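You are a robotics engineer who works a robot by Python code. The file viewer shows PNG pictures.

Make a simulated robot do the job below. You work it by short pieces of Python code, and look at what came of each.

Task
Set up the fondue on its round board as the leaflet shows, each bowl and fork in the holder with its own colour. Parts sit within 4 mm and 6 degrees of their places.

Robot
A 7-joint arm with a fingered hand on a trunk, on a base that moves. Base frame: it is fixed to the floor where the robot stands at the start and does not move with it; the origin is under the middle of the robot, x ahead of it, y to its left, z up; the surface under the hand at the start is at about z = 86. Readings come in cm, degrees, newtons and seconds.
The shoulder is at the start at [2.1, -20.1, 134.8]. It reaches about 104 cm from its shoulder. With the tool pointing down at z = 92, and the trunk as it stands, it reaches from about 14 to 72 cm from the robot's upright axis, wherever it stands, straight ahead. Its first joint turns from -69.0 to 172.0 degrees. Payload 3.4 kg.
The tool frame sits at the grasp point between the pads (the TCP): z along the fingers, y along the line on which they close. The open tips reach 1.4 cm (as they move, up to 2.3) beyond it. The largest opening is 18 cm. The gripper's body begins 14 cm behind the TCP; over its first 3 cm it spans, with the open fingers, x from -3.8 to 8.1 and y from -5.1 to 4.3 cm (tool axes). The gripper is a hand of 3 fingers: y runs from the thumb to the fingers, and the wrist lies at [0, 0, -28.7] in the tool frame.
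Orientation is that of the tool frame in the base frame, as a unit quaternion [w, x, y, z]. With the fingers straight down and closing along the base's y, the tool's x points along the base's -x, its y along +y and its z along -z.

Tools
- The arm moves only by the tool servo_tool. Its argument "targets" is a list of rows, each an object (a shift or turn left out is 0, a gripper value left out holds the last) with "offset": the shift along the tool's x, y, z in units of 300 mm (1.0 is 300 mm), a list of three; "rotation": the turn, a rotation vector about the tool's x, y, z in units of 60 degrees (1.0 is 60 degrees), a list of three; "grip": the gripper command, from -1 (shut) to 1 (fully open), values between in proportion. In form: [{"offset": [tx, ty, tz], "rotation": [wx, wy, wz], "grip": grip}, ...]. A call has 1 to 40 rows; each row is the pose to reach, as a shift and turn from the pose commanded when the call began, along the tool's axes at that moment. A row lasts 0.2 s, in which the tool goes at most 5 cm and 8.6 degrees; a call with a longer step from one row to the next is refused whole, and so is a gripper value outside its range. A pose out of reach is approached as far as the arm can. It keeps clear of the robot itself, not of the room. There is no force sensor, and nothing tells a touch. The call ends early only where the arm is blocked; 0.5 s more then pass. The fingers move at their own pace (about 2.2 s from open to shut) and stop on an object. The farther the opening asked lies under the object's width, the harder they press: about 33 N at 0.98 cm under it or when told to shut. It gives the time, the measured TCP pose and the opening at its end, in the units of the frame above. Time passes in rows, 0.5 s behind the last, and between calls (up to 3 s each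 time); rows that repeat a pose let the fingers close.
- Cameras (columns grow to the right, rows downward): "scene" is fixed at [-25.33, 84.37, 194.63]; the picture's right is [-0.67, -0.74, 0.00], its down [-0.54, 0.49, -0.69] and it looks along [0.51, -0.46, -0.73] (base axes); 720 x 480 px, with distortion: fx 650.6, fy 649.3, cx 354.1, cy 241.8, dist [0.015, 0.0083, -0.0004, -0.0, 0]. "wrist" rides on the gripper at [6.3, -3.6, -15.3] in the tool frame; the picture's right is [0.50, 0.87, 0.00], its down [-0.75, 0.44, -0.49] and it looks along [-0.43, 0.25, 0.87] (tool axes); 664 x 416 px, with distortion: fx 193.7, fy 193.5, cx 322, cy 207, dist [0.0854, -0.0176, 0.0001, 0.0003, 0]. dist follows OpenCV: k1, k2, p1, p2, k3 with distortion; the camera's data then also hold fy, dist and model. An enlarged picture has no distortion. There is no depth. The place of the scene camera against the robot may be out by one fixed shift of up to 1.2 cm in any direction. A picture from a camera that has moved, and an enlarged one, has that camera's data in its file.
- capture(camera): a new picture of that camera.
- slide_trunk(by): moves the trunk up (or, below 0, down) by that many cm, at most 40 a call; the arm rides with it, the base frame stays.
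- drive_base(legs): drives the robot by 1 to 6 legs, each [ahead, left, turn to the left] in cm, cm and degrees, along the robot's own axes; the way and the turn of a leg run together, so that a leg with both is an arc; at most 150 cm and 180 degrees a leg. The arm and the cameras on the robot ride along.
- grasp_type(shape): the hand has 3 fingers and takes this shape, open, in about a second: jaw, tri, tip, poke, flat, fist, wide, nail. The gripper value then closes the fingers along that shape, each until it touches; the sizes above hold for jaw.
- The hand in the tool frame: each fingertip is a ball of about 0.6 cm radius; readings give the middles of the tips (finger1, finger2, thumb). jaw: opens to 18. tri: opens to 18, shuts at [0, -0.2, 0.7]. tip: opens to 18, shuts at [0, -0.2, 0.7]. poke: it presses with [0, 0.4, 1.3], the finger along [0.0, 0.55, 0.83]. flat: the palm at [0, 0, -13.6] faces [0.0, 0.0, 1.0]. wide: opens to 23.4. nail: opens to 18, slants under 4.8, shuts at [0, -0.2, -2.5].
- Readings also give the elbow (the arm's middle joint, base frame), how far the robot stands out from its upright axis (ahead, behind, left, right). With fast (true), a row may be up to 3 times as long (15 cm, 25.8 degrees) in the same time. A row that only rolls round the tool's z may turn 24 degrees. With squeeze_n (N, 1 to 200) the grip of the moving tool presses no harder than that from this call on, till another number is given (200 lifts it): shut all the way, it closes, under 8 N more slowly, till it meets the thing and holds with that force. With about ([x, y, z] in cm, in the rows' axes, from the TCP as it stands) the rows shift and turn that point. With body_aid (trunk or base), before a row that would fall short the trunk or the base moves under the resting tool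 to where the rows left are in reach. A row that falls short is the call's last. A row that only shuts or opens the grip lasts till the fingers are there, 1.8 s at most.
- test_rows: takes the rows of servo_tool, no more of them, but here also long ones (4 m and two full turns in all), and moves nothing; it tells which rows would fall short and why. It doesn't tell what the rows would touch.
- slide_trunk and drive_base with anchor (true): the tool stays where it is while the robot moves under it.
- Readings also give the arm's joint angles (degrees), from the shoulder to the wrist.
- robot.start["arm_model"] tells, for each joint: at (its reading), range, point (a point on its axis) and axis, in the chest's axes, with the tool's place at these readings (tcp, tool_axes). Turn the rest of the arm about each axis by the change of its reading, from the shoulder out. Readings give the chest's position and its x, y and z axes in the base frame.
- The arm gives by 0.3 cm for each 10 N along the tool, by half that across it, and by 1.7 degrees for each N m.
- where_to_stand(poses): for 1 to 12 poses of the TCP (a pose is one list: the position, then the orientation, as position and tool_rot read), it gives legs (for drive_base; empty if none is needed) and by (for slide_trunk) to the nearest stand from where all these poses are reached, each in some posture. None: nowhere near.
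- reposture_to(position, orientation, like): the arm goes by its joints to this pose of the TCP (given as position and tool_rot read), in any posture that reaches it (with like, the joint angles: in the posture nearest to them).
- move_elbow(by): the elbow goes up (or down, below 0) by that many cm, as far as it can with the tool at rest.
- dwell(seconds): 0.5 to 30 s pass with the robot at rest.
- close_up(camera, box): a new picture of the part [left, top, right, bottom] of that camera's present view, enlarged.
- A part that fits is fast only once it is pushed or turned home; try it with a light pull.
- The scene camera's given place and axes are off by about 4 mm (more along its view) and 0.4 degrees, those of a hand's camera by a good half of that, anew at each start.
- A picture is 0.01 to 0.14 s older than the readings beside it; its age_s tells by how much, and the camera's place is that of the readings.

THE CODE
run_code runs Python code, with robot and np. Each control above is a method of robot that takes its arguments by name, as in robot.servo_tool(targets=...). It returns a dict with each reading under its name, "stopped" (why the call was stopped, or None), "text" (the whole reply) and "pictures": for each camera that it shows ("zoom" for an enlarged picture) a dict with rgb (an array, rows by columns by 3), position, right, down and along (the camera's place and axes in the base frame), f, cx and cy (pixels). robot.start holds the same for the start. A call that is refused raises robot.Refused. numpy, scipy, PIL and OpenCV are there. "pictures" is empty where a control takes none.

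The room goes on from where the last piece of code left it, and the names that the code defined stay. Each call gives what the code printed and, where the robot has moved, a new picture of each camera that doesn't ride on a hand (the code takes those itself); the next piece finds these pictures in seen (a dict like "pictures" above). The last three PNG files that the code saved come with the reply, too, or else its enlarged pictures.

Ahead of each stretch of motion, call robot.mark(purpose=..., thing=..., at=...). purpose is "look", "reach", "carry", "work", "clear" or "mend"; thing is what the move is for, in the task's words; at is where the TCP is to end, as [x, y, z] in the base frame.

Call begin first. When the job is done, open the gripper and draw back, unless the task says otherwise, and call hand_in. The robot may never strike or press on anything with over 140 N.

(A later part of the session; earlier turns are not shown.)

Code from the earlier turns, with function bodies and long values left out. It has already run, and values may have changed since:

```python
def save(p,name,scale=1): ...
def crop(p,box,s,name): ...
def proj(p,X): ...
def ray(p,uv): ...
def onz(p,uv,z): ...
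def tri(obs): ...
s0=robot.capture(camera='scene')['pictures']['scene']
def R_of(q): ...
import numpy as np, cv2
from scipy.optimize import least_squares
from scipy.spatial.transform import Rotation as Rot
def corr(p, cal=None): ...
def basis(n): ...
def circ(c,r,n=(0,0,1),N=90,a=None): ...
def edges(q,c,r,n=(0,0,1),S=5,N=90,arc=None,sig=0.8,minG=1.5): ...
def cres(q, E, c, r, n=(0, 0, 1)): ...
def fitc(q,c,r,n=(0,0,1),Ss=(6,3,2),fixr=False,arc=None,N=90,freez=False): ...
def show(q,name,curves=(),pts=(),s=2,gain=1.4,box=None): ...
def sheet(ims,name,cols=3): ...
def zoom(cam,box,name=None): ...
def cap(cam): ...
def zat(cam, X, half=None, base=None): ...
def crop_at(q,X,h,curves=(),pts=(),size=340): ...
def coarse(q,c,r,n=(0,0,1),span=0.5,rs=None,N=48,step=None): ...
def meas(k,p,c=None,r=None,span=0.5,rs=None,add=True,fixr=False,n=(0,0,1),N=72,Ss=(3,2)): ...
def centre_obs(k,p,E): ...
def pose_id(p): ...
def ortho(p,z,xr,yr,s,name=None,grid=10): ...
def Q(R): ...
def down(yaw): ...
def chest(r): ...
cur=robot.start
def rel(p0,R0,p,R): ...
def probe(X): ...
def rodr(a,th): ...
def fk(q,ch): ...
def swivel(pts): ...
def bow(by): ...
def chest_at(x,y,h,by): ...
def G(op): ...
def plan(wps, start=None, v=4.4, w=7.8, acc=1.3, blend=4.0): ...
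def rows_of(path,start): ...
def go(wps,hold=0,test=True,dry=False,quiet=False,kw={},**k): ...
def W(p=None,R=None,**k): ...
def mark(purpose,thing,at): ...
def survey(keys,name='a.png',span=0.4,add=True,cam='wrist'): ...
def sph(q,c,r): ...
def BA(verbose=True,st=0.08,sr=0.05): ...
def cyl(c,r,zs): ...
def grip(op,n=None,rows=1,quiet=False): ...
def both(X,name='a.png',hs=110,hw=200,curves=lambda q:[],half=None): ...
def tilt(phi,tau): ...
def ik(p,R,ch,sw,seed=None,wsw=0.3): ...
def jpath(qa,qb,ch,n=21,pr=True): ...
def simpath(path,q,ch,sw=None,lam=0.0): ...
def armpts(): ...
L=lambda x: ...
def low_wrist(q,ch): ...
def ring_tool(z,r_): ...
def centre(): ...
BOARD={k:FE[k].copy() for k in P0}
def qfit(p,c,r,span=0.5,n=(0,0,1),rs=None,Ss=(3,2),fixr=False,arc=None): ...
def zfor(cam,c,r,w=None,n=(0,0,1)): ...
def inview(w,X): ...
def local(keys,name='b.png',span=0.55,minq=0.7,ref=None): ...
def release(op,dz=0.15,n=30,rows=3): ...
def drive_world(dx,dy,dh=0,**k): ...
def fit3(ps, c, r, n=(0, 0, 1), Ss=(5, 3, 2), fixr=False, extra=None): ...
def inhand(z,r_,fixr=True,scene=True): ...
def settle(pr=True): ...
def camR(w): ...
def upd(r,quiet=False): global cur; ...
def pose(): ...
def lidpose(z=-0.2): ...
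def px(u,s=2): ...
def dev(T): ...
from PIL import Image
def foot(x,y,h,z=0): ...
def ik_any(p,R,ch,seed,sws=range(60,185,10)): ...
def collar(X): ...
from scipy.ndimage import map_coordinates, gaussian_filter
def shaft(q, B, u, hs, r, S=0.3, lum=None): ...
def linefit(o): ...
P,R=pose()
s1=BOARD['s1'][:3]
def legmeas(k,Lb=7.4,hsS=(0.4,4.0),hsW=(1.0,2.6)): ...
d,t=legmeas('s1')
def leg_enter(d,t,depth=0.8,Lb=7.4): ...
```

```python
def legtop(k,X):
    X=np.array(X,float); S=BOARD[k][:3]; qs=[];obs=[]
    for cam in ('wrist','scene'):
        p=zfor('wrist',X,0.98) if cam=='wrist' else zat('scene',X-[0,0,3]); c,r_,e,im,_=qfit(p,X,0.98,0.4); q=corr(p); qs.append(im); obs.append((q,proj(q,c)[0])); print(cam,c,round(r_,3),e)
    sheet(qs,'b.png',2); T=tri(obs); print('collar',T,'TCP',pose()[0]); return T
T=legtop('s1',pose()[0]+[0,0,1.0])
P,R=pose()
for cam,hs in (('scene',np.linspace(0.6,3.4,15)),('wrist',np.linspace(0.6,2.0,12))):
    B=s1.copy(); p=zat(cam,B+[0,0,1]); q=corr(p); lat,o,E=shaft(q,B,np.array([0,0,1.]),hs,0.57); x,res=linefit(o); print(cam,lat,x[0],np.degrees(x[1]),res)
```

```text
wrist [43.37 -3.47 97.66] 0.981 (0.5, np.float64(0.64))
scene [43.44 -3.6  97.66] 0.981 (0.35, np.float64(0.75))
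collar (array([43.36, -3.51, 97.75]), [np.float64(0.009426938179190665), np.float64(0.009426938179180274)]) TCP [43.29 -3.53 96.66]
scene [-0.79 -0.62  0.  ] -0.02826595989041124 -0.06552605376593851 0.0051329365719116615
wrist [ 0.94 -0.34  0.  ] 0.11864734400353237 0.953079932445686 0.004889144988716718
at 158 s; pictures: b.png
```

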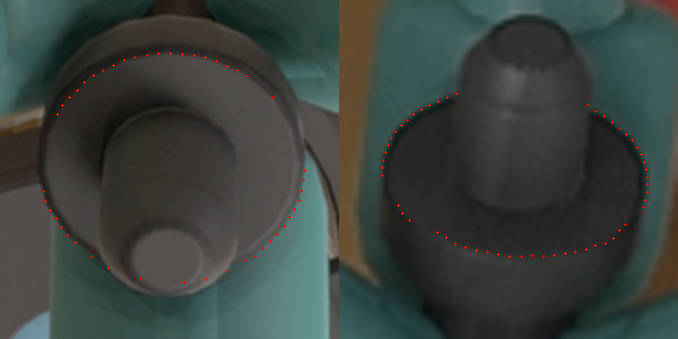

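```python
P,R=pose()
r=go([W([P[0]-0.08,P[1]+0.06,P[2]-2.05],v=0.7)],acc=0.6)
print(cur['fingertips'])
T=legtop('s1',pose()[0]+[0,0,1.15])
both(s1+[0,0,2.5],'a.png',hs=200,hw=200)
```

```text
t 158.7 stop None P [43.13 -3.33 94.71] (read [43.23, -3.32, 94.89] ) z [-0.006, 0.026, -1.0] yaw 40.16 open 1.06 
  q [-23.5, 80.5, 46.5, 117.1, -88.6, 108.5, 84.9] elbow [17.31, -25.22, 112.21] base [-0.95, 30.22, 13.3] trunk -27.3
[[0.64, 0.53, 0.66], [-0.8, 0.37, 0.73], [0.04, -1.01, 0.58]]
wrist [43.18 -3.3  95.86] 0.968 (0.46, np.float64(0.68))
scene [43.3  -3.38 95.86] 0.984 (0.33, np.float64(0.72))
collar (array([43.21, -3.32, 95.93]), [np.float64(0.04002826740162974), np.float64(0.040028267401634406)]) TCP [43.13 -3.33 94.71]
at 159 s; pictures: scene, b.png, a.png
```

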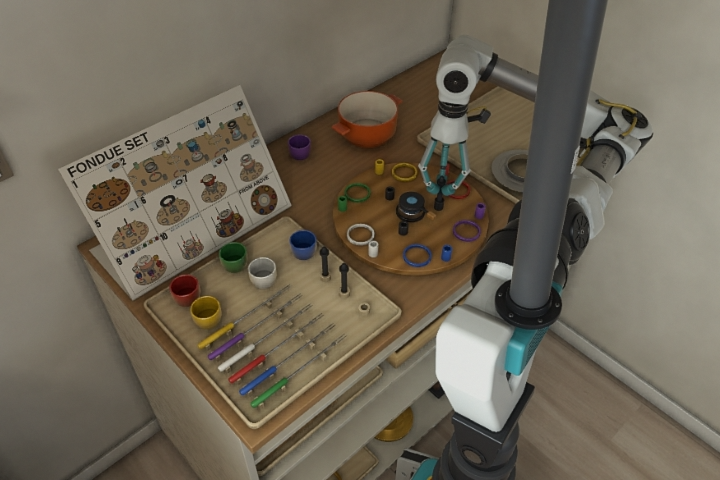

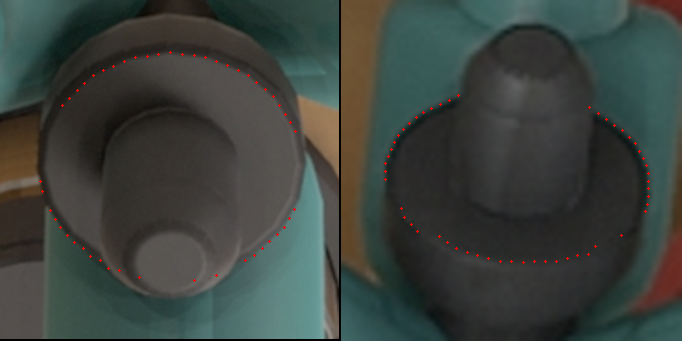

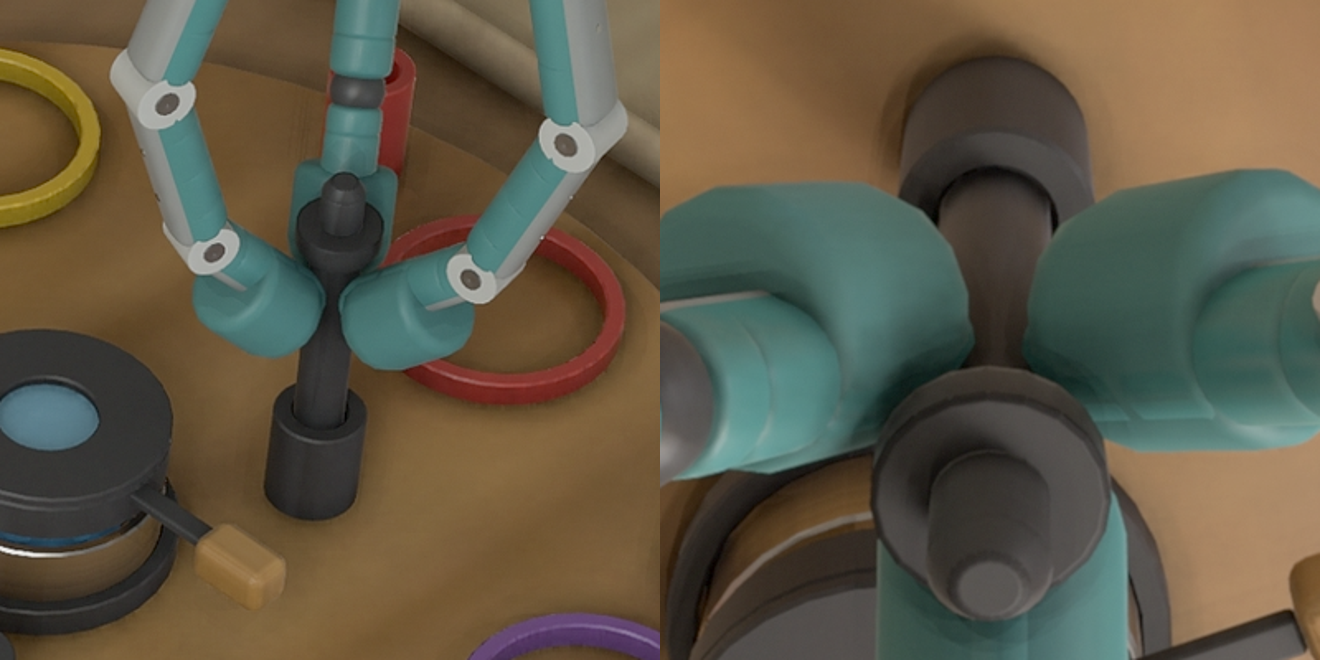

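```python
P,R=pose(); mark('clear','first leg',[P[0],P[1],100.5])
r=release(3.3,dz=0.2)
P,R=pose(); L2=np.array([39.06,29.35,94.83])
mark('reach','second leg',[39.06,29.35,94.2])
r=go([W([P[0],P[1],101.5],down(40),v=3,b=2.0),W([L2[0],L2[1],101.8],b=1.5),W([L2[0],L2[1],99.5],v=2)])
c,c2=collar(L2)
```

```text
t 160.5 stop None P [43.21 -3.29 94.74] (read [43.1, -3.28, 94.78] ) z [-0.007, 0.025, -1.0] yaw 40.23 open 3.27 
  q [-23.5, 80.5, 46.5, 117.1, -88.6, 108.5, 84.9] elbow [17.31, -25.22, 112.21] base [-0.95, 30.22, 13.3] trunk -27.3
t 163.8 stop None P [39.01 29.26 99.49] (read [39.16, 29.23, 99.44] ) z [0.001, -0.001, -1.0] yaw 39.82 open 3.27 
  q [-38.8, 139.6, 55.9, 121.4, -61.7, 73.1, 130.0] elbow [36.38, -5.08, 137.5] base [-0.95, 30.21, 13.3] trunk -27.3
wrist [38.89 29.42 94.83] 0.971 (0.42, np.float64(0.78)) scene [39.08 29.38 94.83] 0.981 (0.27, np.float64(0.72))
at 164 s; pictures: scene, b.png
```

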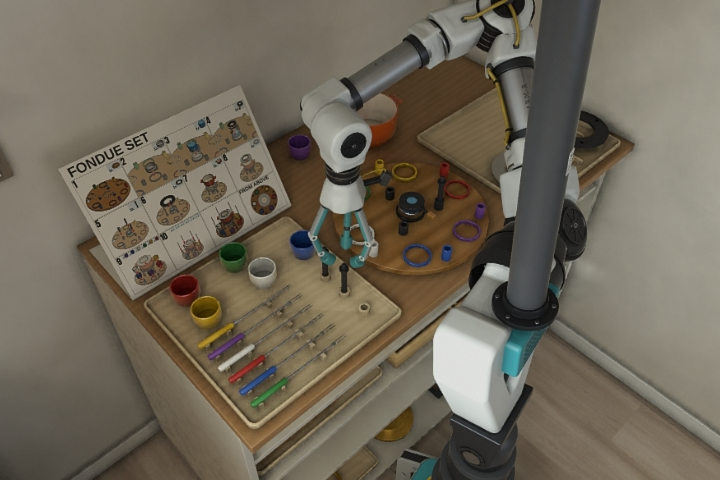

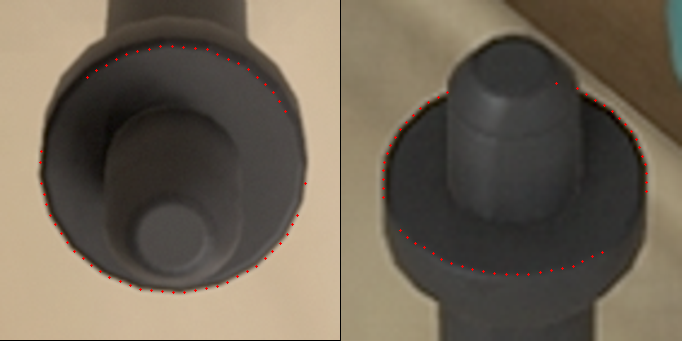

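```python
def leg_pick(c,k,name,via=None):
    r=go([W([c[0]-0.07,c[1]-0.02,98.0],down(40),b=1,v=2),W([c[0]-0.07,c[1]-0.02,94.15],v=2.2)])
    r=grip(0.4,12)
    if not 0.7<r['opening']<1.4: print('odd grip'); return
    P,R=pose(); S=BOARD[k][:3]; mark('carry',name,[S[0],S[1],94.8])
    r=go([W([P[0],P[1],96.3],down(40),v=1.5,b=0.5),W([P[0],P[1],100.2],v=3,b=2.5)]+(via or [])+[W([S[0],S[1],100.2],v=3.8,b=1.5),W([S[0],S[1],98.2],v=1.5)])
    print(cur['fingertips']); return legmeas(k,Lb=7.2)
d,t=leg_pick(c,'s0','second leg')
```

```text
t 165.2 stop None P [38.84 29.44 94.29] (read [38.84, 29.33, 94.32] ) z [0.001, 0.002, -1.0] yaw 39.78 open 3.27 
  q [-43.1, 141.2, 52.9, 123.6, -67.3, 67.4, 133.4] elbow [38.36, -3.47, 136.02] base [-0.95, 30.22, 13.3] trunk -27.3
t 166.6 stop None P [38.85 29.48 94.26] (read [38.86, 29.37, 94.28] ) z [0.002, 0.002, -1.0] yaw 39.8 open 1.01 
  q [-43.1, 141.3, 52.9, 123.5, -67.4, 67.3, 133.5] elbow [38.09, -3.77, 136.0] base [-0.95, 30.22, 13.3] trunk -27.3
  tips [[0.85, 0.62, 0.73], [-0.75, 0.43, 0.68], [0.05, -1.01, 0.57]]
t 169.9 stop None P [53.39  2.67 98.15] (read [53.34, 2.75, 98.1] ) z [-0.002, -0.005, -1.0] yaw 40.35 open 1.05 
  q [-32.7, 107.0, 44.5, 102.2, -76.6, 92.1, 86.9] elbow [26.73, -20.97, 125.67] base [-0.95, 30.22, 13.3] trunk -27.3
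[[0.86, 0.63, 0.6], [-0.76, 0.41, 0.72], [0.01, -1.0, 0.65]]
scene socket [ 0.03 -0.05  0.  ] 1.048 (0.4, np.float64(0.61)) leg off 0.043 slope deg -0.76 res 0.005 w 1.16
wrist socket [0.17 0.21 0.  ] 1.015 (0.45, np.float64(0.38)) leg off 0.226 slope deg -4.46 res 0.005 w 1.22
bottom minus socket [ 0.15 -0.22] lean deg [-3.06  4.28]
at 170 s; pictures: scene, b.png
```

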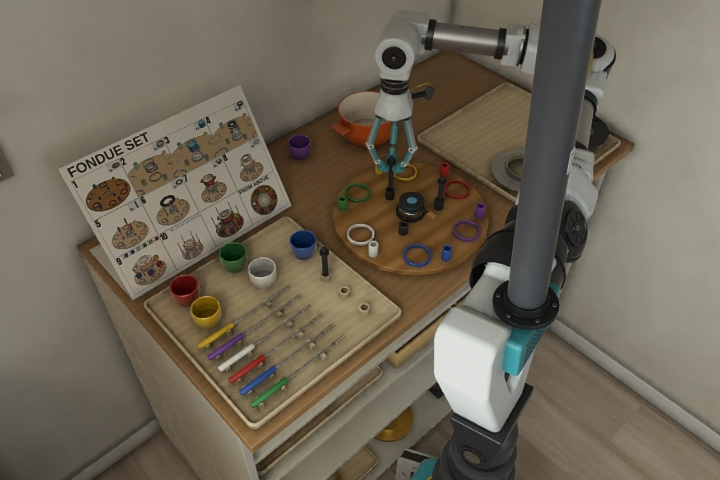

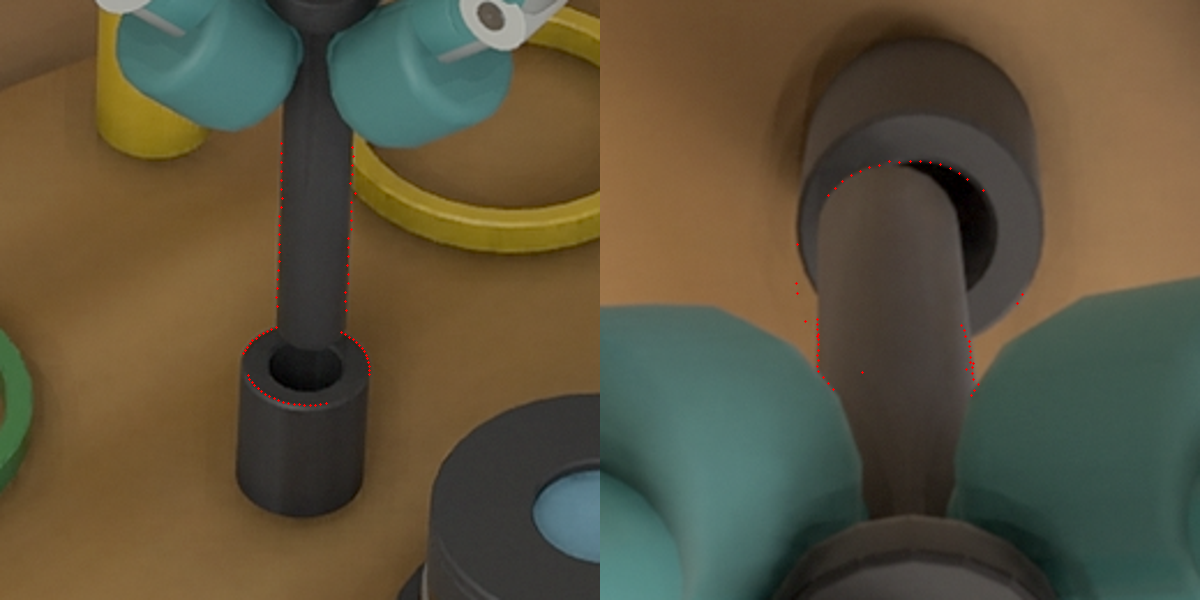

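```python
r=leg_enter(np.array([0.16,-0.23]),np.radians([-0.3,1.2]),depth=0.8,Lb=7.45)
print(cur['fingertips'])
S=BOARD['s0'][:3]
T=legtop('s0',pose()[0]+[0,0,0.8])
both(S+[0,0,2.5],'a.png',hs=200,hw=200)
```

```text
t 171.0 stop None P [53.2   2.8  96.85] (read [53.32, 2.78, 96.9] ) z [-0.004, 0.018, -1.0] yaw 40.37 open 1.05 
  q [-33.3, 105.8, 43.8, 102.7, -76.7, 90.5, 86.4] elbow [26.36, -21.17, 124.69] base [-0.95, 30.22, 13.3] trunk -27.3
[[0.86, 0.63, 0.6], [-0.76, 0.41, 0.72], [0.01, -1.0, 0.65]]
wrist [53.04  2.78 97.65] 0.972 (0.46, np.float64(0.67))
scene [53.12  2.76 97.65] 0.997 (0.36, np.float64(0.78))
collar (array([53.06,  2.78, 97.68]), [np.float64(0.032721669731176), np.float64(0.0327216697311734)]) TCP [53.2   2.8  96.85]
at 171 s; pictures: scene, b.png, a.png
```

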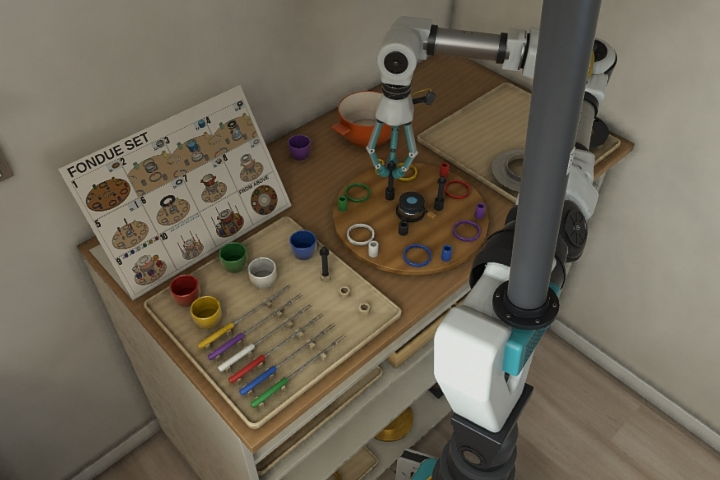

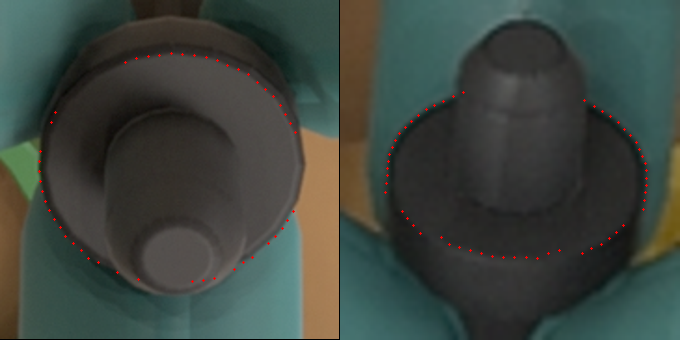

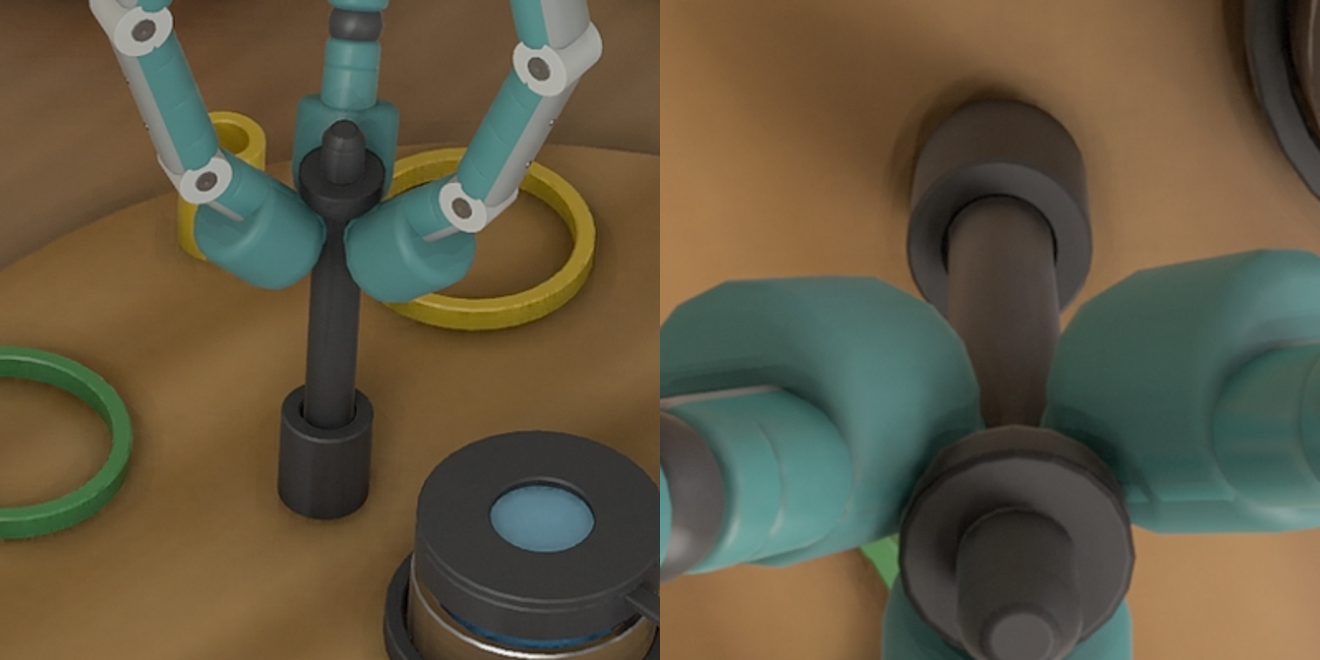

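```python
def leg_home(k,T,name,gain=0.6):
    P,R=pose(); S=BOARD[k][:3]; dxy=gain*(S[:2]-T[:2])
    r=go([W([P[0]+dxy[0],P[1]+dxy[1],P[2]-(T[2]-95.9)-0.17],v=0.7)],acc=0.6)
    T2=legtop(k,np.r_[S[:2],95.9])[0]; return T2
T2=leg_home('s0',T[0],'second leg')
if abs(T2[2]-95.9)<0.15:
    P,R=pose(); mark('clear','second leg',[P[0],P[1],100.5])
    r=release(3.3,dz=0.2)
    P,R=pose(); L3=np.array([45.06,29.46,94.83])
    mark('reach','third leg',[45.06,29.46,94.2])
    r=go([W([P[0],P[1],101.5],down(40),v=3,b=2.0),W([L3[0],L3[1],101.8],b=1.5),W([L3[0],L3[1],99.5],v=2)])
    c,c2=collar(L3)
```

```text
t 172.2 stop None P [53.49  2.9  95.12] (read [53.45, 2.83, 95.16] ) z [-0.002, 0.02, -1.0] yaw 40.36 open 1.06 
  q [-34.6, 105.6, 42.6, 102.9, -77.6, 88.0, 86.2] elbow [26.54, -21.6, 124.31] base [-0.95, 30.22, 13.3] trunk -27.3
wrist [53.4   2.94 95.9 ] 0.97 (0.52, np.float64(0.71))
scene [53.38  2.71 95.9 ] 0.99 (0.35, np.float64(0.78))
collar (array([53.33,  2.84, 96.04]), [np.float64(0.053423969503105066), np.float64(0.053423969503102194)]) TCP [53.49  2.9  95.12]
t 174.1 stop None P [53.46  2.7  94.91] (read [53.36, 2.54, 95.05] ) z [-0.003, 0.018, -1.0] yaw 40.33 open 3.15 
  q [-34.5, 105.6, 42.4, 102.9, -77.7, 88.1, 86.2] elbow [26.64, -21.27, 124.02] base [-0.95, 30.22, 13.3] trunk -27.3
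t 177.1 stop None P [45.04 29.47 99.74] (read [45.15, 29.43, 99.87] ) z [-0.001, 0.003, -1.0] yaw 39.82 open 3.15 
  q [-41.2, 140.2, 54.1, 112.0, -61.5, 74.7, 121.6] elbow [37.25, -4.17, 136.77] base [-0.95, 30.21, 13.3] trunk -27.3
wrist [44.99 29.57 94.83] 0.998 (0.37, np.float64(0.92)) scene [45.08 29.48 94.83] 0.983 (0.36, np.float64(0.78))
at 177 s; pictures: scene, b.png
```

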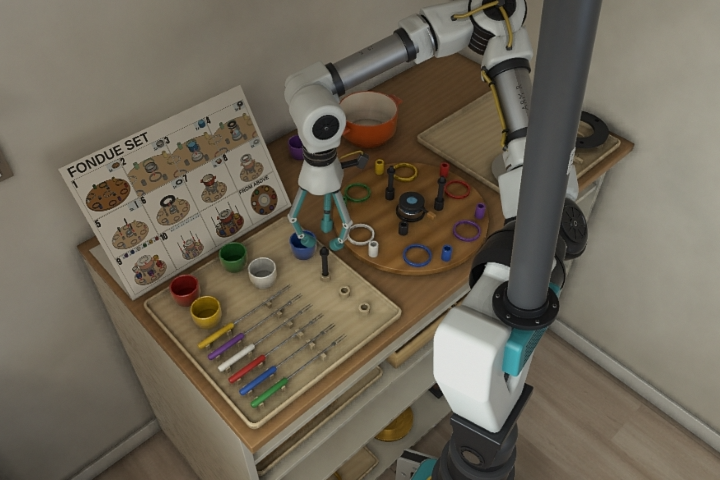

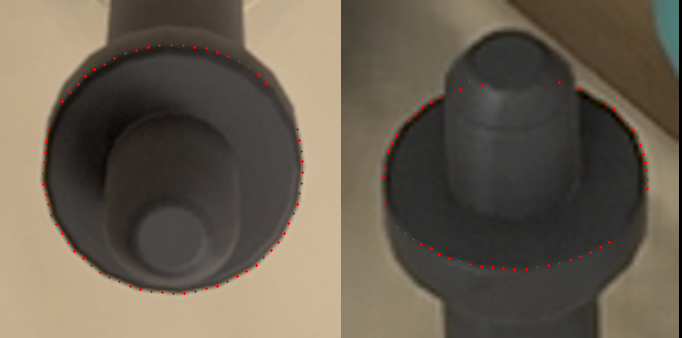

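```python
def legmeas(k,Lb=7.4,hsS=(0.4,4.0),hsW=(1.0,2.4)):
    P,R=pose(); S=BOARD[k][:3]; B=np.array([P[0],P[1],P[2]-Lb]); A=[];b=[];sl=[];ims=[]
    for cam,hs in (('scene',np.linspace(*hsS,19)),('wrist',np.linspace(*hsW,14))):
        p=zat(cam,B+[0,0,0.5]); q=corr(p)
        # the socket's outer wall, from its two sides
        lat0,o0,E1=shaft(q,S,np.array([0,0,1.]),np.linspace(-1.6,-0.1,10),1.045,S=0.35); so=np.median(o0[:,1])
        lat,o,E=shaft(q,B,np.array([0,0,1.]),hs,0.585); x,res=linefit(o)
        if cam=='wrist':
            m=np.median(o[:,1]); hm=np.median(o[:,0]); s_=(0.03-m)/(Lb-0.7-hm); x=np.array([m-s_*hm,s_])
        off=x[0]-((S-B)@lat+so)
        print(cam,'socket lat',round(so,3),'w',np.median(o0[:,2]),'leg off',round(off,3),'slope deg',round(np.degrees(x[1]),2),'res',round(res,3),'w',np.median(o[:,2]))
        A.append(lat[:2]); b.append(off); sl.append(x[1]); ims.append(crop_at(q,B+[0,0,0.5],130,pts=[E,E1],size=600))
    sheet(ims,'b.png',2); d=np.linalg.solve(A,b); t=np.linalg.solve(A,sl)
    print('bottom minus socket',d,'lean deg',np.degrees(t)); return d,t
d,t=leg_pick(c+[0.03,-0.07,0],'s2','third leg')
```

```text
t 178.6 stop None P [45.1  29.47 94.16] (read [44.98, 29.46, 94.17] ) z [-0.002, 0.002, -1.0] yaw 39.76 open 3.15 
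  q [-46.6, 140.8, 52.2, 113.8, -67.2, 69.3, 124.4] elbow [39.13, -3.82, 134.48] base [-0.95, 30.22, 13.3] trunk -27.3
t 180.3 stop None P [45.09 29.46 94.04] (read [45.06, 29.36, 94.07] ) z [-0.002, 0.003, -1.0] yaw 39.81 open 0.75 
  q [-46.7, 140.9, 52.2, 113.8, -67.2, 69.2, 124.4] elbow [38.72, -3.87, 134.66] base [-0.95, 30.22, 13.3] trunk -27.3
  tips [[0.92, 0.52, 0.69], [-1.02, 0.57, 0.73], [0.01, -0.67, 0.71]]
t 183.2 stop None P [42.71  8.35 98.3 ] (read [42.91, 8.41, 98.48] ) z [-0.003, -0.006, -1.0] yaw 40.31 open 0.81 
  q [-29.4, 103.5, 46.8, 122.3, -75.2, 93.7, 104.8] elbow [25.17, -21.91, 124.63] base [-0.96, 30.22, 13.3] trunk -27.3
[[0.81, 0.36, 0.68], [-1.02, 0.57, 0.73], [0.02, -0.59, 0.59]]
scene socket lat 0.0 w 2.17 leg off 0.031 slope deg -0.48 res 0.008 w 1.21
wrist socket lat -0.14 w 2.17 leg off -0.092 slope deg 0.45 res 0.017 w 1.2149999999999999
bottom minus socket [-0.08  0.04] lean deg [0.53 0.12]
at 183 s; pictures: scene, b.png
```

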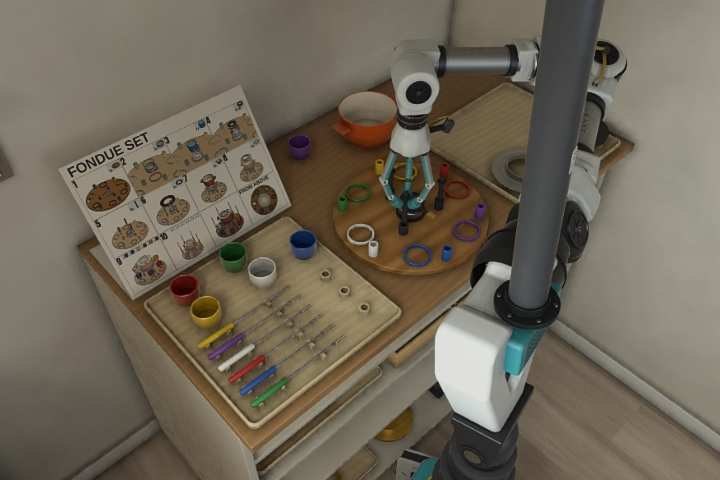

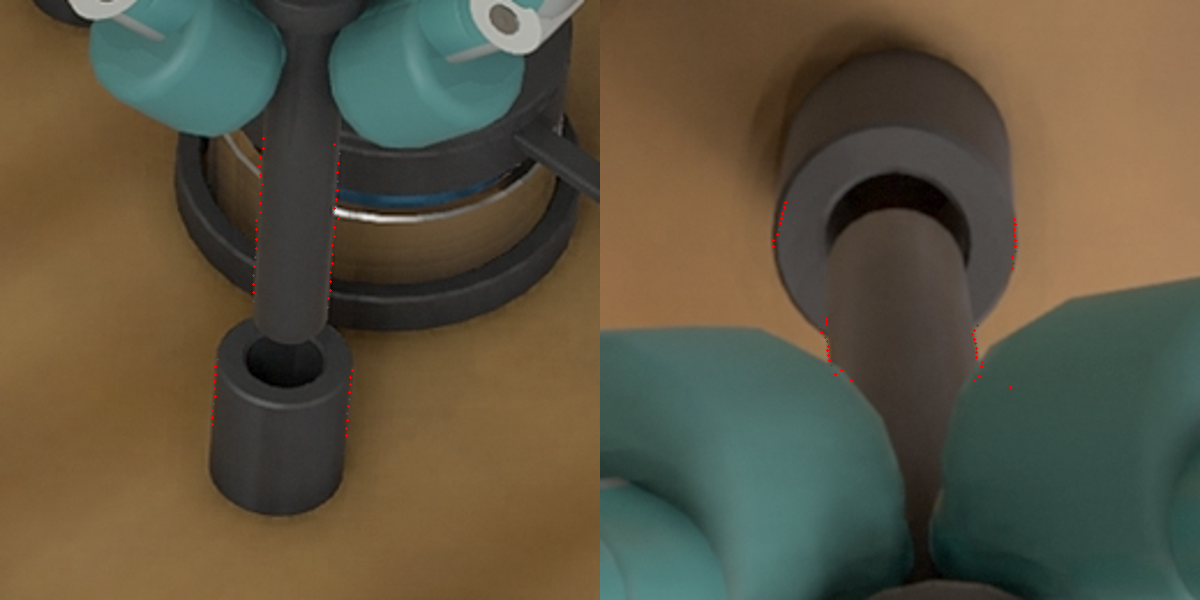

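```python
T=legtop('s2',pose()[0]+[0,0,0.9])[0]
P,R=pose(); dz=T[2]-95.9+0.17
r=go([W([P[0]+0.04,P[1]-0.02,P[2]-1.3],v=0.5,b=0),W([P[0]+0.04,P[1]-0.02,P[2]-dz],v=0.7)],acc=0.6)
S=BOARD['s2'][:3]; T2=legtop('s2',np.r_[S[:2],95.9])[0]
both(S+[0,0,2.5],'a.png',hs=200,hw=200)
```

```text
wrist [42.41  8.52 99.2 ] 0.968 (0.42, np.float64(0.58))
scene [42.72  8.76 99.2 ] 1.013 (0.45, np.float64(0.85))
collar (array([42.59,  8.66, 99.1 ]), [np.float64(0.1771706776636128), np.float64(0.17717067766360473)]) TCP [42.71  8.35 98.3 ]
t 185.1 stop None P [42.89  8.31 95.75] (read [43.05, 8.39, 95.82] ) z [0.002, -0.005, -1.0] yaw 40.26 open 0.83 
  q [-31.3, 103.0, 44.6, 123.0, -77.9, 90.5, 104.8] elbow [25.21, -21.8, 124.28] base [-0.95, 30.22, 13.3] trunk -27.3
wrist [43.02  8.74 95.9 ] 0.967 (0.43, np.float64(0.26))
scene [43.1   7.99 95.9 ] 0.968 (0.5, np.float64(0.57))
collar (array([42.82,  8.42, 96.45]), [np.float64(0.0937939563454452), np.float64(0.093793956345447)]) TCP [42.89  8.31 95.75]
at 185 s; pictures: scene, b.png, a.png
```

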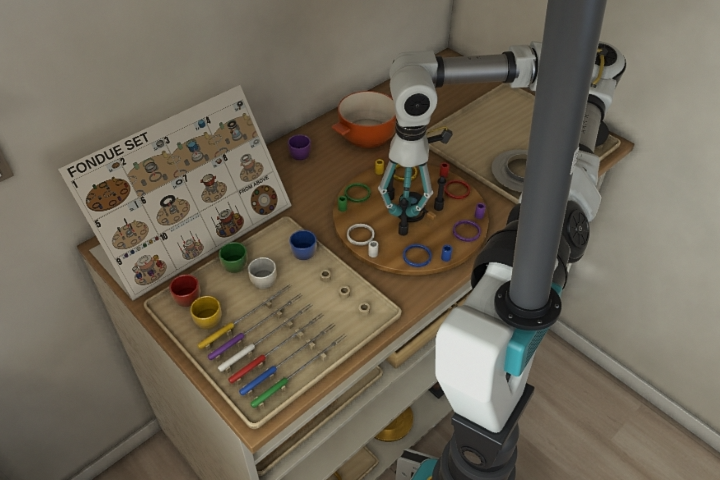

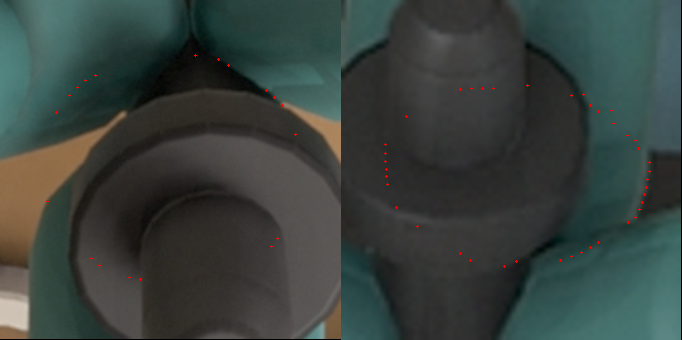

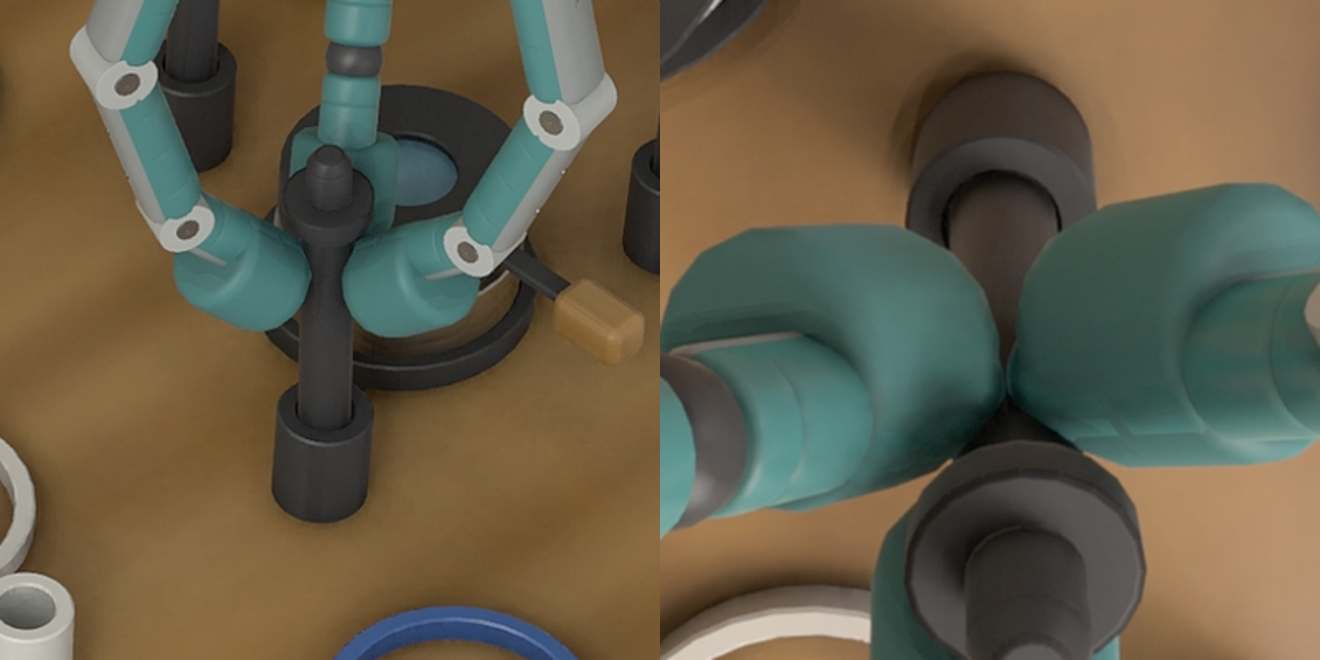

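```python
T2=legtop('s2',[42.8,8.5,96.7])[0]
ims=[]
for k in ('s0','s1','s2'):
    S=BOARD[k][:3]; p=zat('scene',S+[0,0,3]); q=corr(p)
    lat,o,E=shaft(q,S,np.array([0,0,1.]),np.linspace(0.8,3.2,12),0.585); x,res=linefit(o); print(k,lat,x[0],np.degrees(x[1]),res)
    ims.append(crop_at(q,S+[0,0,3],220,[circ(np.r_[S[:2],95.9],0.98),circ(S,1.05)],size=600))
sheet(ims,'a.png',3)
print(cur['text'])
```

```text
wrist [42.71  8.77 96.7 ] 0.992 (0.44, np.float64(0.57))
scene [43.22  8.57 96.7 ] 1.011 (0.53, np.float64(0.76))
collar (array([42.84,  8.74, 96.94]), [np.float64(0.1856778892663663), np.float64(0.1856778892663707)]) TCP [42.89  8.31 95.75]
s0 [-0.72 -0.69  0.  ] 0.04428016350562982 0.2591846663764924 0.014506513549205156
s1 [-0.79 -0.62  0.  ] -0.02151161960427302 0.6860830118907274 0.005225195999778589
s2 [-0.74 -0.67  0.  ] -0.01103653424648885 -2.3750591869102196 0.006919637611899836
time_s: 185.1
position: [43.05, 8.39, 95.82]
tool_rot: [0.001, -0.344, 0.939, -0.002]
opening: 0.83
shape: jaw
fingertips: [[0.81, 0.41, 0.48], [-1.02, 0.57, 0.73], [0.02, -0.59, 0.59]]
joint angles: [-31.3, 103.0, 44.6, 123.0, -77.9, 90.5, 104.8]
elbow: [25.21, -21.8, 124.28]
joints allow a turn about the tool's z of: [70.0, -270.0]
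trunk travel left (down, up): [-27.3, 26.9]
robot x, y, heading: [-0.95, 30.22, 13.3]
stands out: [46.7, 28.2, 26.6, 65.6]
chest position: [2.16, 30.56, 116.77]
chest axes: [[0.9676, 0.2327, -0.0976], [-0.2334, 0.9724, 0.0048], [0.096, 0.0181, 0.9952]]
at 185 s; pictures: b.png, a.png
```

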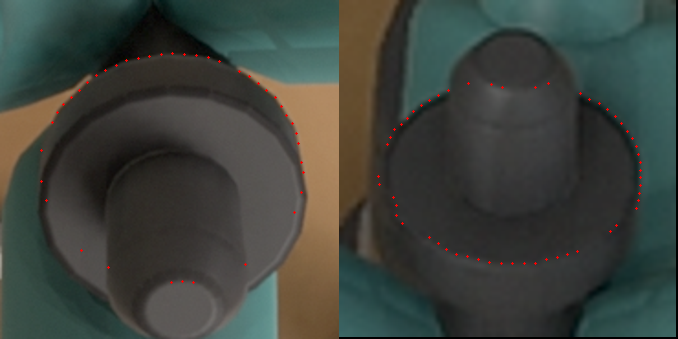

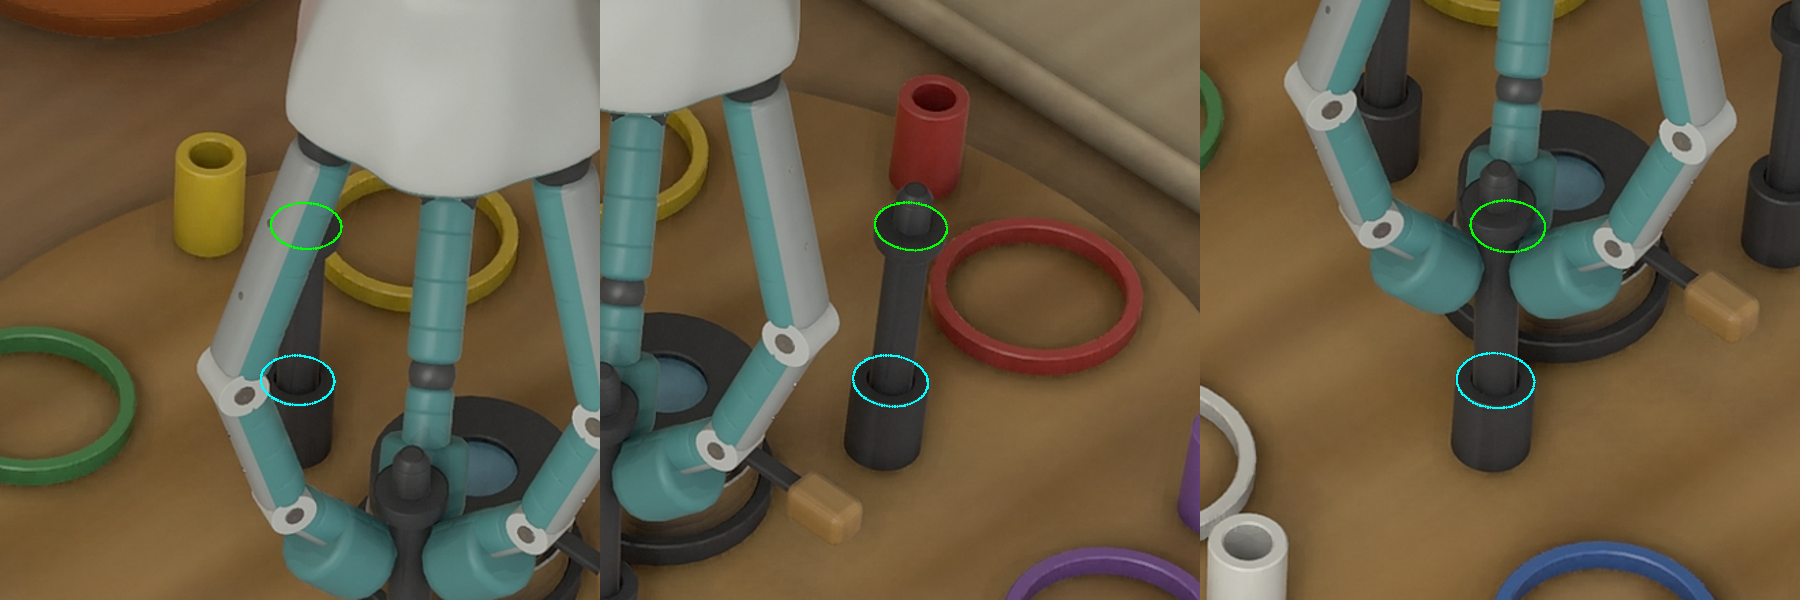

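```python
P,R=pose(); mark('work','third leg',[42.95,7.95,94.9])
r=go([W(P+[0.06,-0.38,0.1],v=0.3)],acc=0.4)
T2=legtop('s2',pose()[0]+[0,0.4,1.1])[0]
S=BOARD['s2'][:3]; both(S+[0,0,2.5],'a.png',hs=200,hw=200,curves=lambda q:[circ(np.r_[S[:2],95.9],0.98)])
```

```text
t 186.1 stop None P [42.98  8.07 95.18] (read [43.01, 8.13, 95.12] ) z [-0.001, -0.004, -1.0] yaw 40.33 open 0.6 
  q [-31.3, 102.3, 44.0, 123.2, -78.7, 90.4, 104.4] elbow [24.99, -21.98, 123.44] base [-0.96, 30.22, 13.3] trunk -27.3
wrist [42.74  8.64 96.28] 0.967 (0.41, np.float64(0.75))
scene [42.85  8.45 96.28] 0.995 (0.36, np.float64(0.85))
collar (array([42.73,  8.56, 96.42]), [np.float64(0.013335254774950006), np.float64(0.01333525477495891)]) TCP [42.98  8.07 95.18]
at 186 s; pictures: scene, b.png, a.png
```

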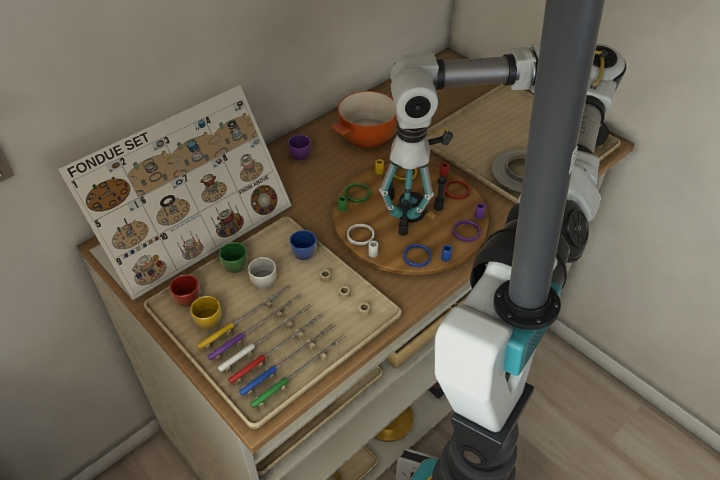

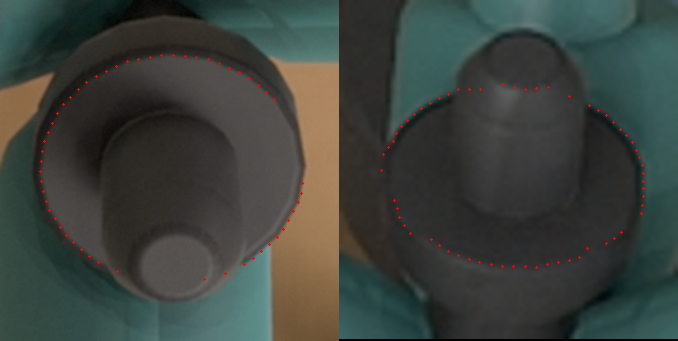

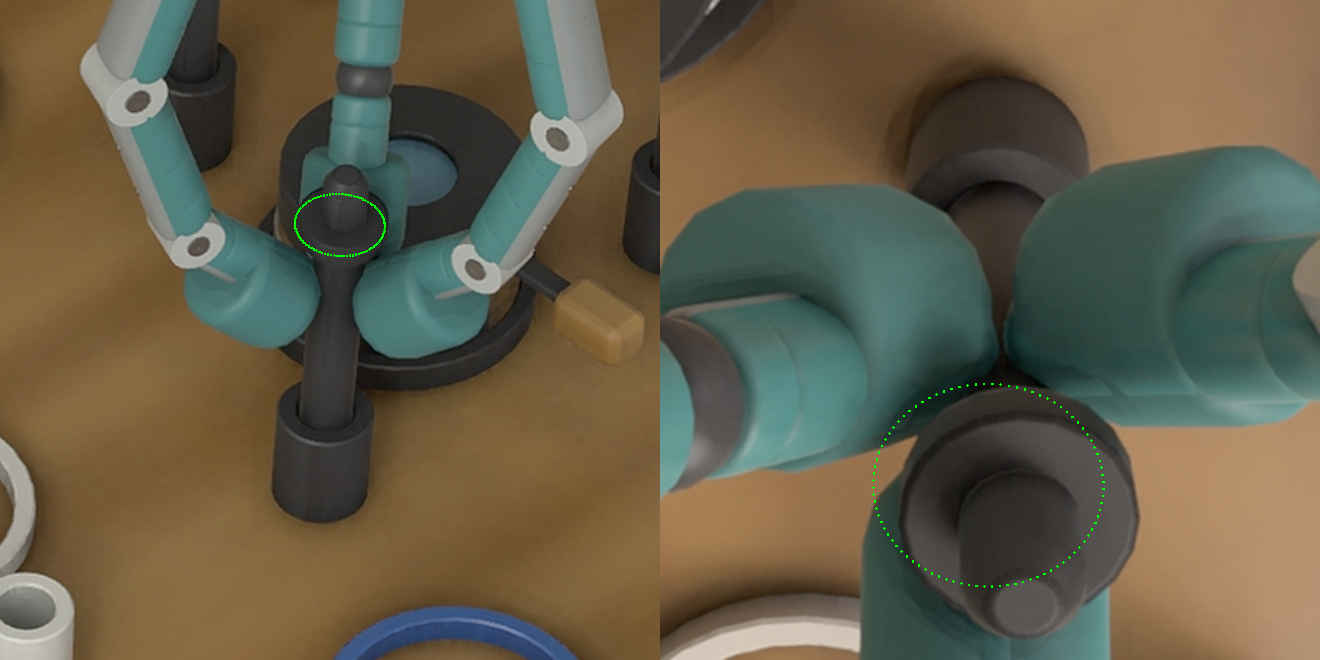

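```python
P,R=pose()
r=go([W(P+[0.17,-0.11,-0.55],v=0.3)],acc=0.4)
T2=legtop('s2',pose()[0]+[-0.2,0.45,1.25])[0]
S=BOARD['s2'][:3]; both(S+[0,0,2.5],'a.png',hs=200,hw=200,curves=lambda q:[circ(np.r_[S[:2],95.9],0.98)])
```

```text
t 187.2 stop None P [43.17  8.02 94.59] (read [43.25, 7.97, 94.64] ) z [-0.003, -0.004, -1.0] yaw 40.28 open 0.6 
  q [-31.8, 102.4, 43.6, 123.0, -79.1, 89.8, 104.2] elbow [25.16, -22.4, 123.43] base [-0.95, 30.22, 13.3] trunk -27.3
wrist [42.98  8.51 95.84] 0.967 (0.45, np.float64(0.64))
scene [43.16  8.36 95.84] 0.985 (0.44, np.float64(0.83))
collar (array([43.  ,  8.46, 95.97]), [np.float64(0.055219466628821656), np.float64(0.05521946662882767)]) TCP [43.17  8.02 94.59]
at 187 s; pictures: scene, b.png, a.png
```

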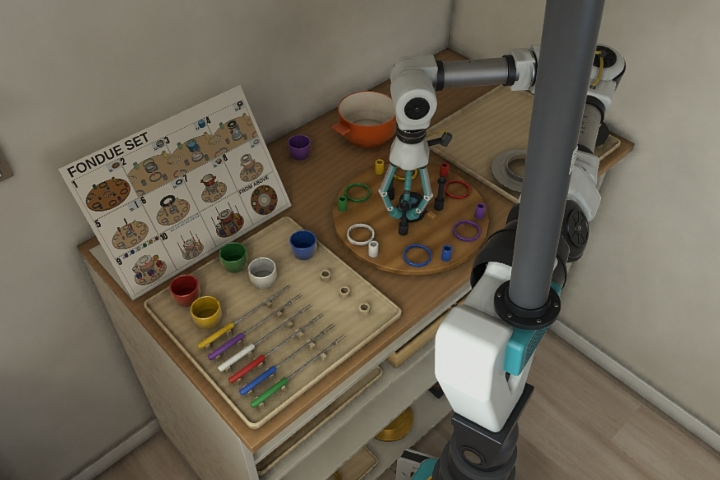

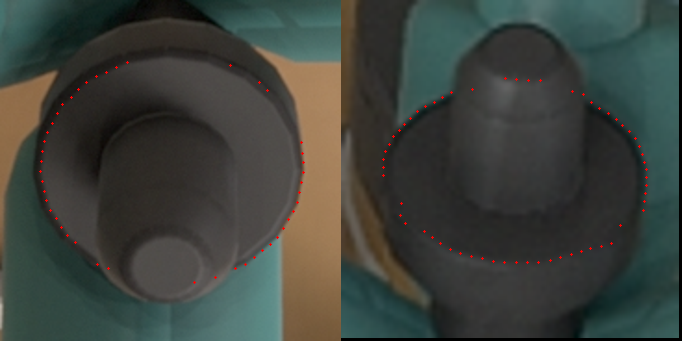

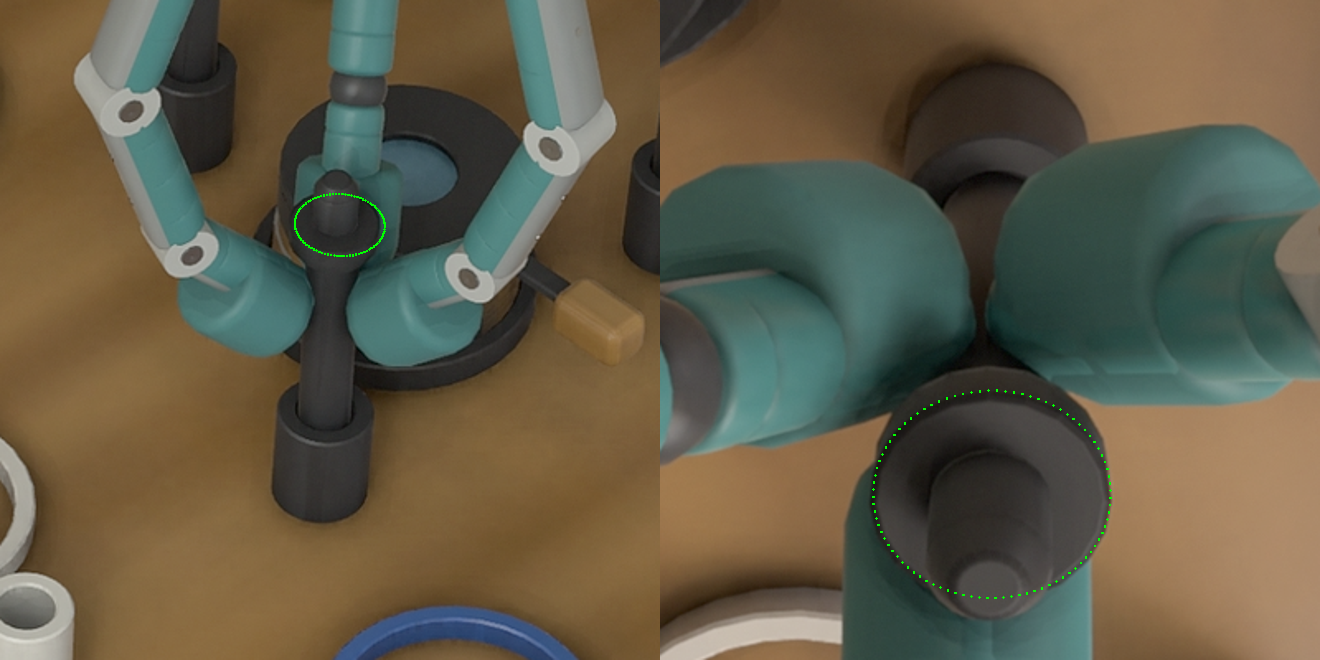

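```python
P,R=pose(); mark('clear','third leg',[P[0],P[1],103])
r=release(3.8,dz=0.2)
P,R=pose()
r=go([W([P[0]-0.1,P[1]+0.3,98.5],down(40),v=2.5,b=1),W([P[0]-0.1,P[1]-2,105],g=9)])
ims=[]
for k in ('s0','s1','s2'):
    S=BOARD[k][:3]; T=legtop(k,np.r_[S[:2],95.95])[0]; print(k,T-S)
q=corr(s0); Image.fromarray(s0['rgb']).resize((1440,960)).save('a.png')
```

```text
t 189.5 stop None P [43.24  7.97 94.79] (read [43.14, 7.9, 94.63] ) z [-0.002, -0.004, -1.0] yaw 40.3 open 3.8 
  q [-31.6, 102.2, 43.6, 123.1, -79.1, 90.0, 104.1] elbow [24.88, -22.34, 123.13] base [-0.95, 30.22, 13.3] trunk -27.3
t 191.2 stop None P [ 43.04   5.99 104.87] (read [43.12, 5.89, 105.06] ) z [0.002, 0.003, -1.0] yaw 39.83 open 8.95 
  q [-21.7, 102.5, 49.1, 117.3, -70.4, 103.0, 101.1] elbow [23.62, -22.4, 124.93] base [-0.95, 30.22, 13.3] trunk -27.3
wrist [53.11  2.56 95.95] 0.974 (0.35, np.float64(0.26))
scene [53.25  2.63 95.95] 0.98 (0.37, np.float64(0.51))
collar (array([53.22,  2.59, 95.89]), [np.float64(0.06705645404830743), np.float64(0.06705645404832292)]) TCP [ 43.04   5.99 104.87]
s0 [-0.04 -0.06  5.78]
wrist [43.06 -3.41 95.95] 0.983 (0.26, np.float64(0.92))
scene [43.26 -3.84 95.95] 0.944 (0.51, np.float64(0.47))
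collar (array([42.96, -3.39, 96.42]), [np.float64(0.04321012062848637), np.float64(0.0432101206284788)]) TCP [ 43.04   5.99 104.87]
s1 [-0.2  -0.    6.31]
wrist [42.87  8.27 95.95] 0.992 (0.3, np.float64(0.96))
scene [42.98  8.36 95.95] 0.998 (0.31, np.float64(0.85))
collar (array([42.93,  8.32, 95.92]), [np.float64(0.06316713661162533), np.float64(0.06316713661162975)]) TCP [ 43.04   5.99 104.87]
s2 [-0.03 -0.09  5.81]
at 191 s; pictures: scene, b.png, a.png
```

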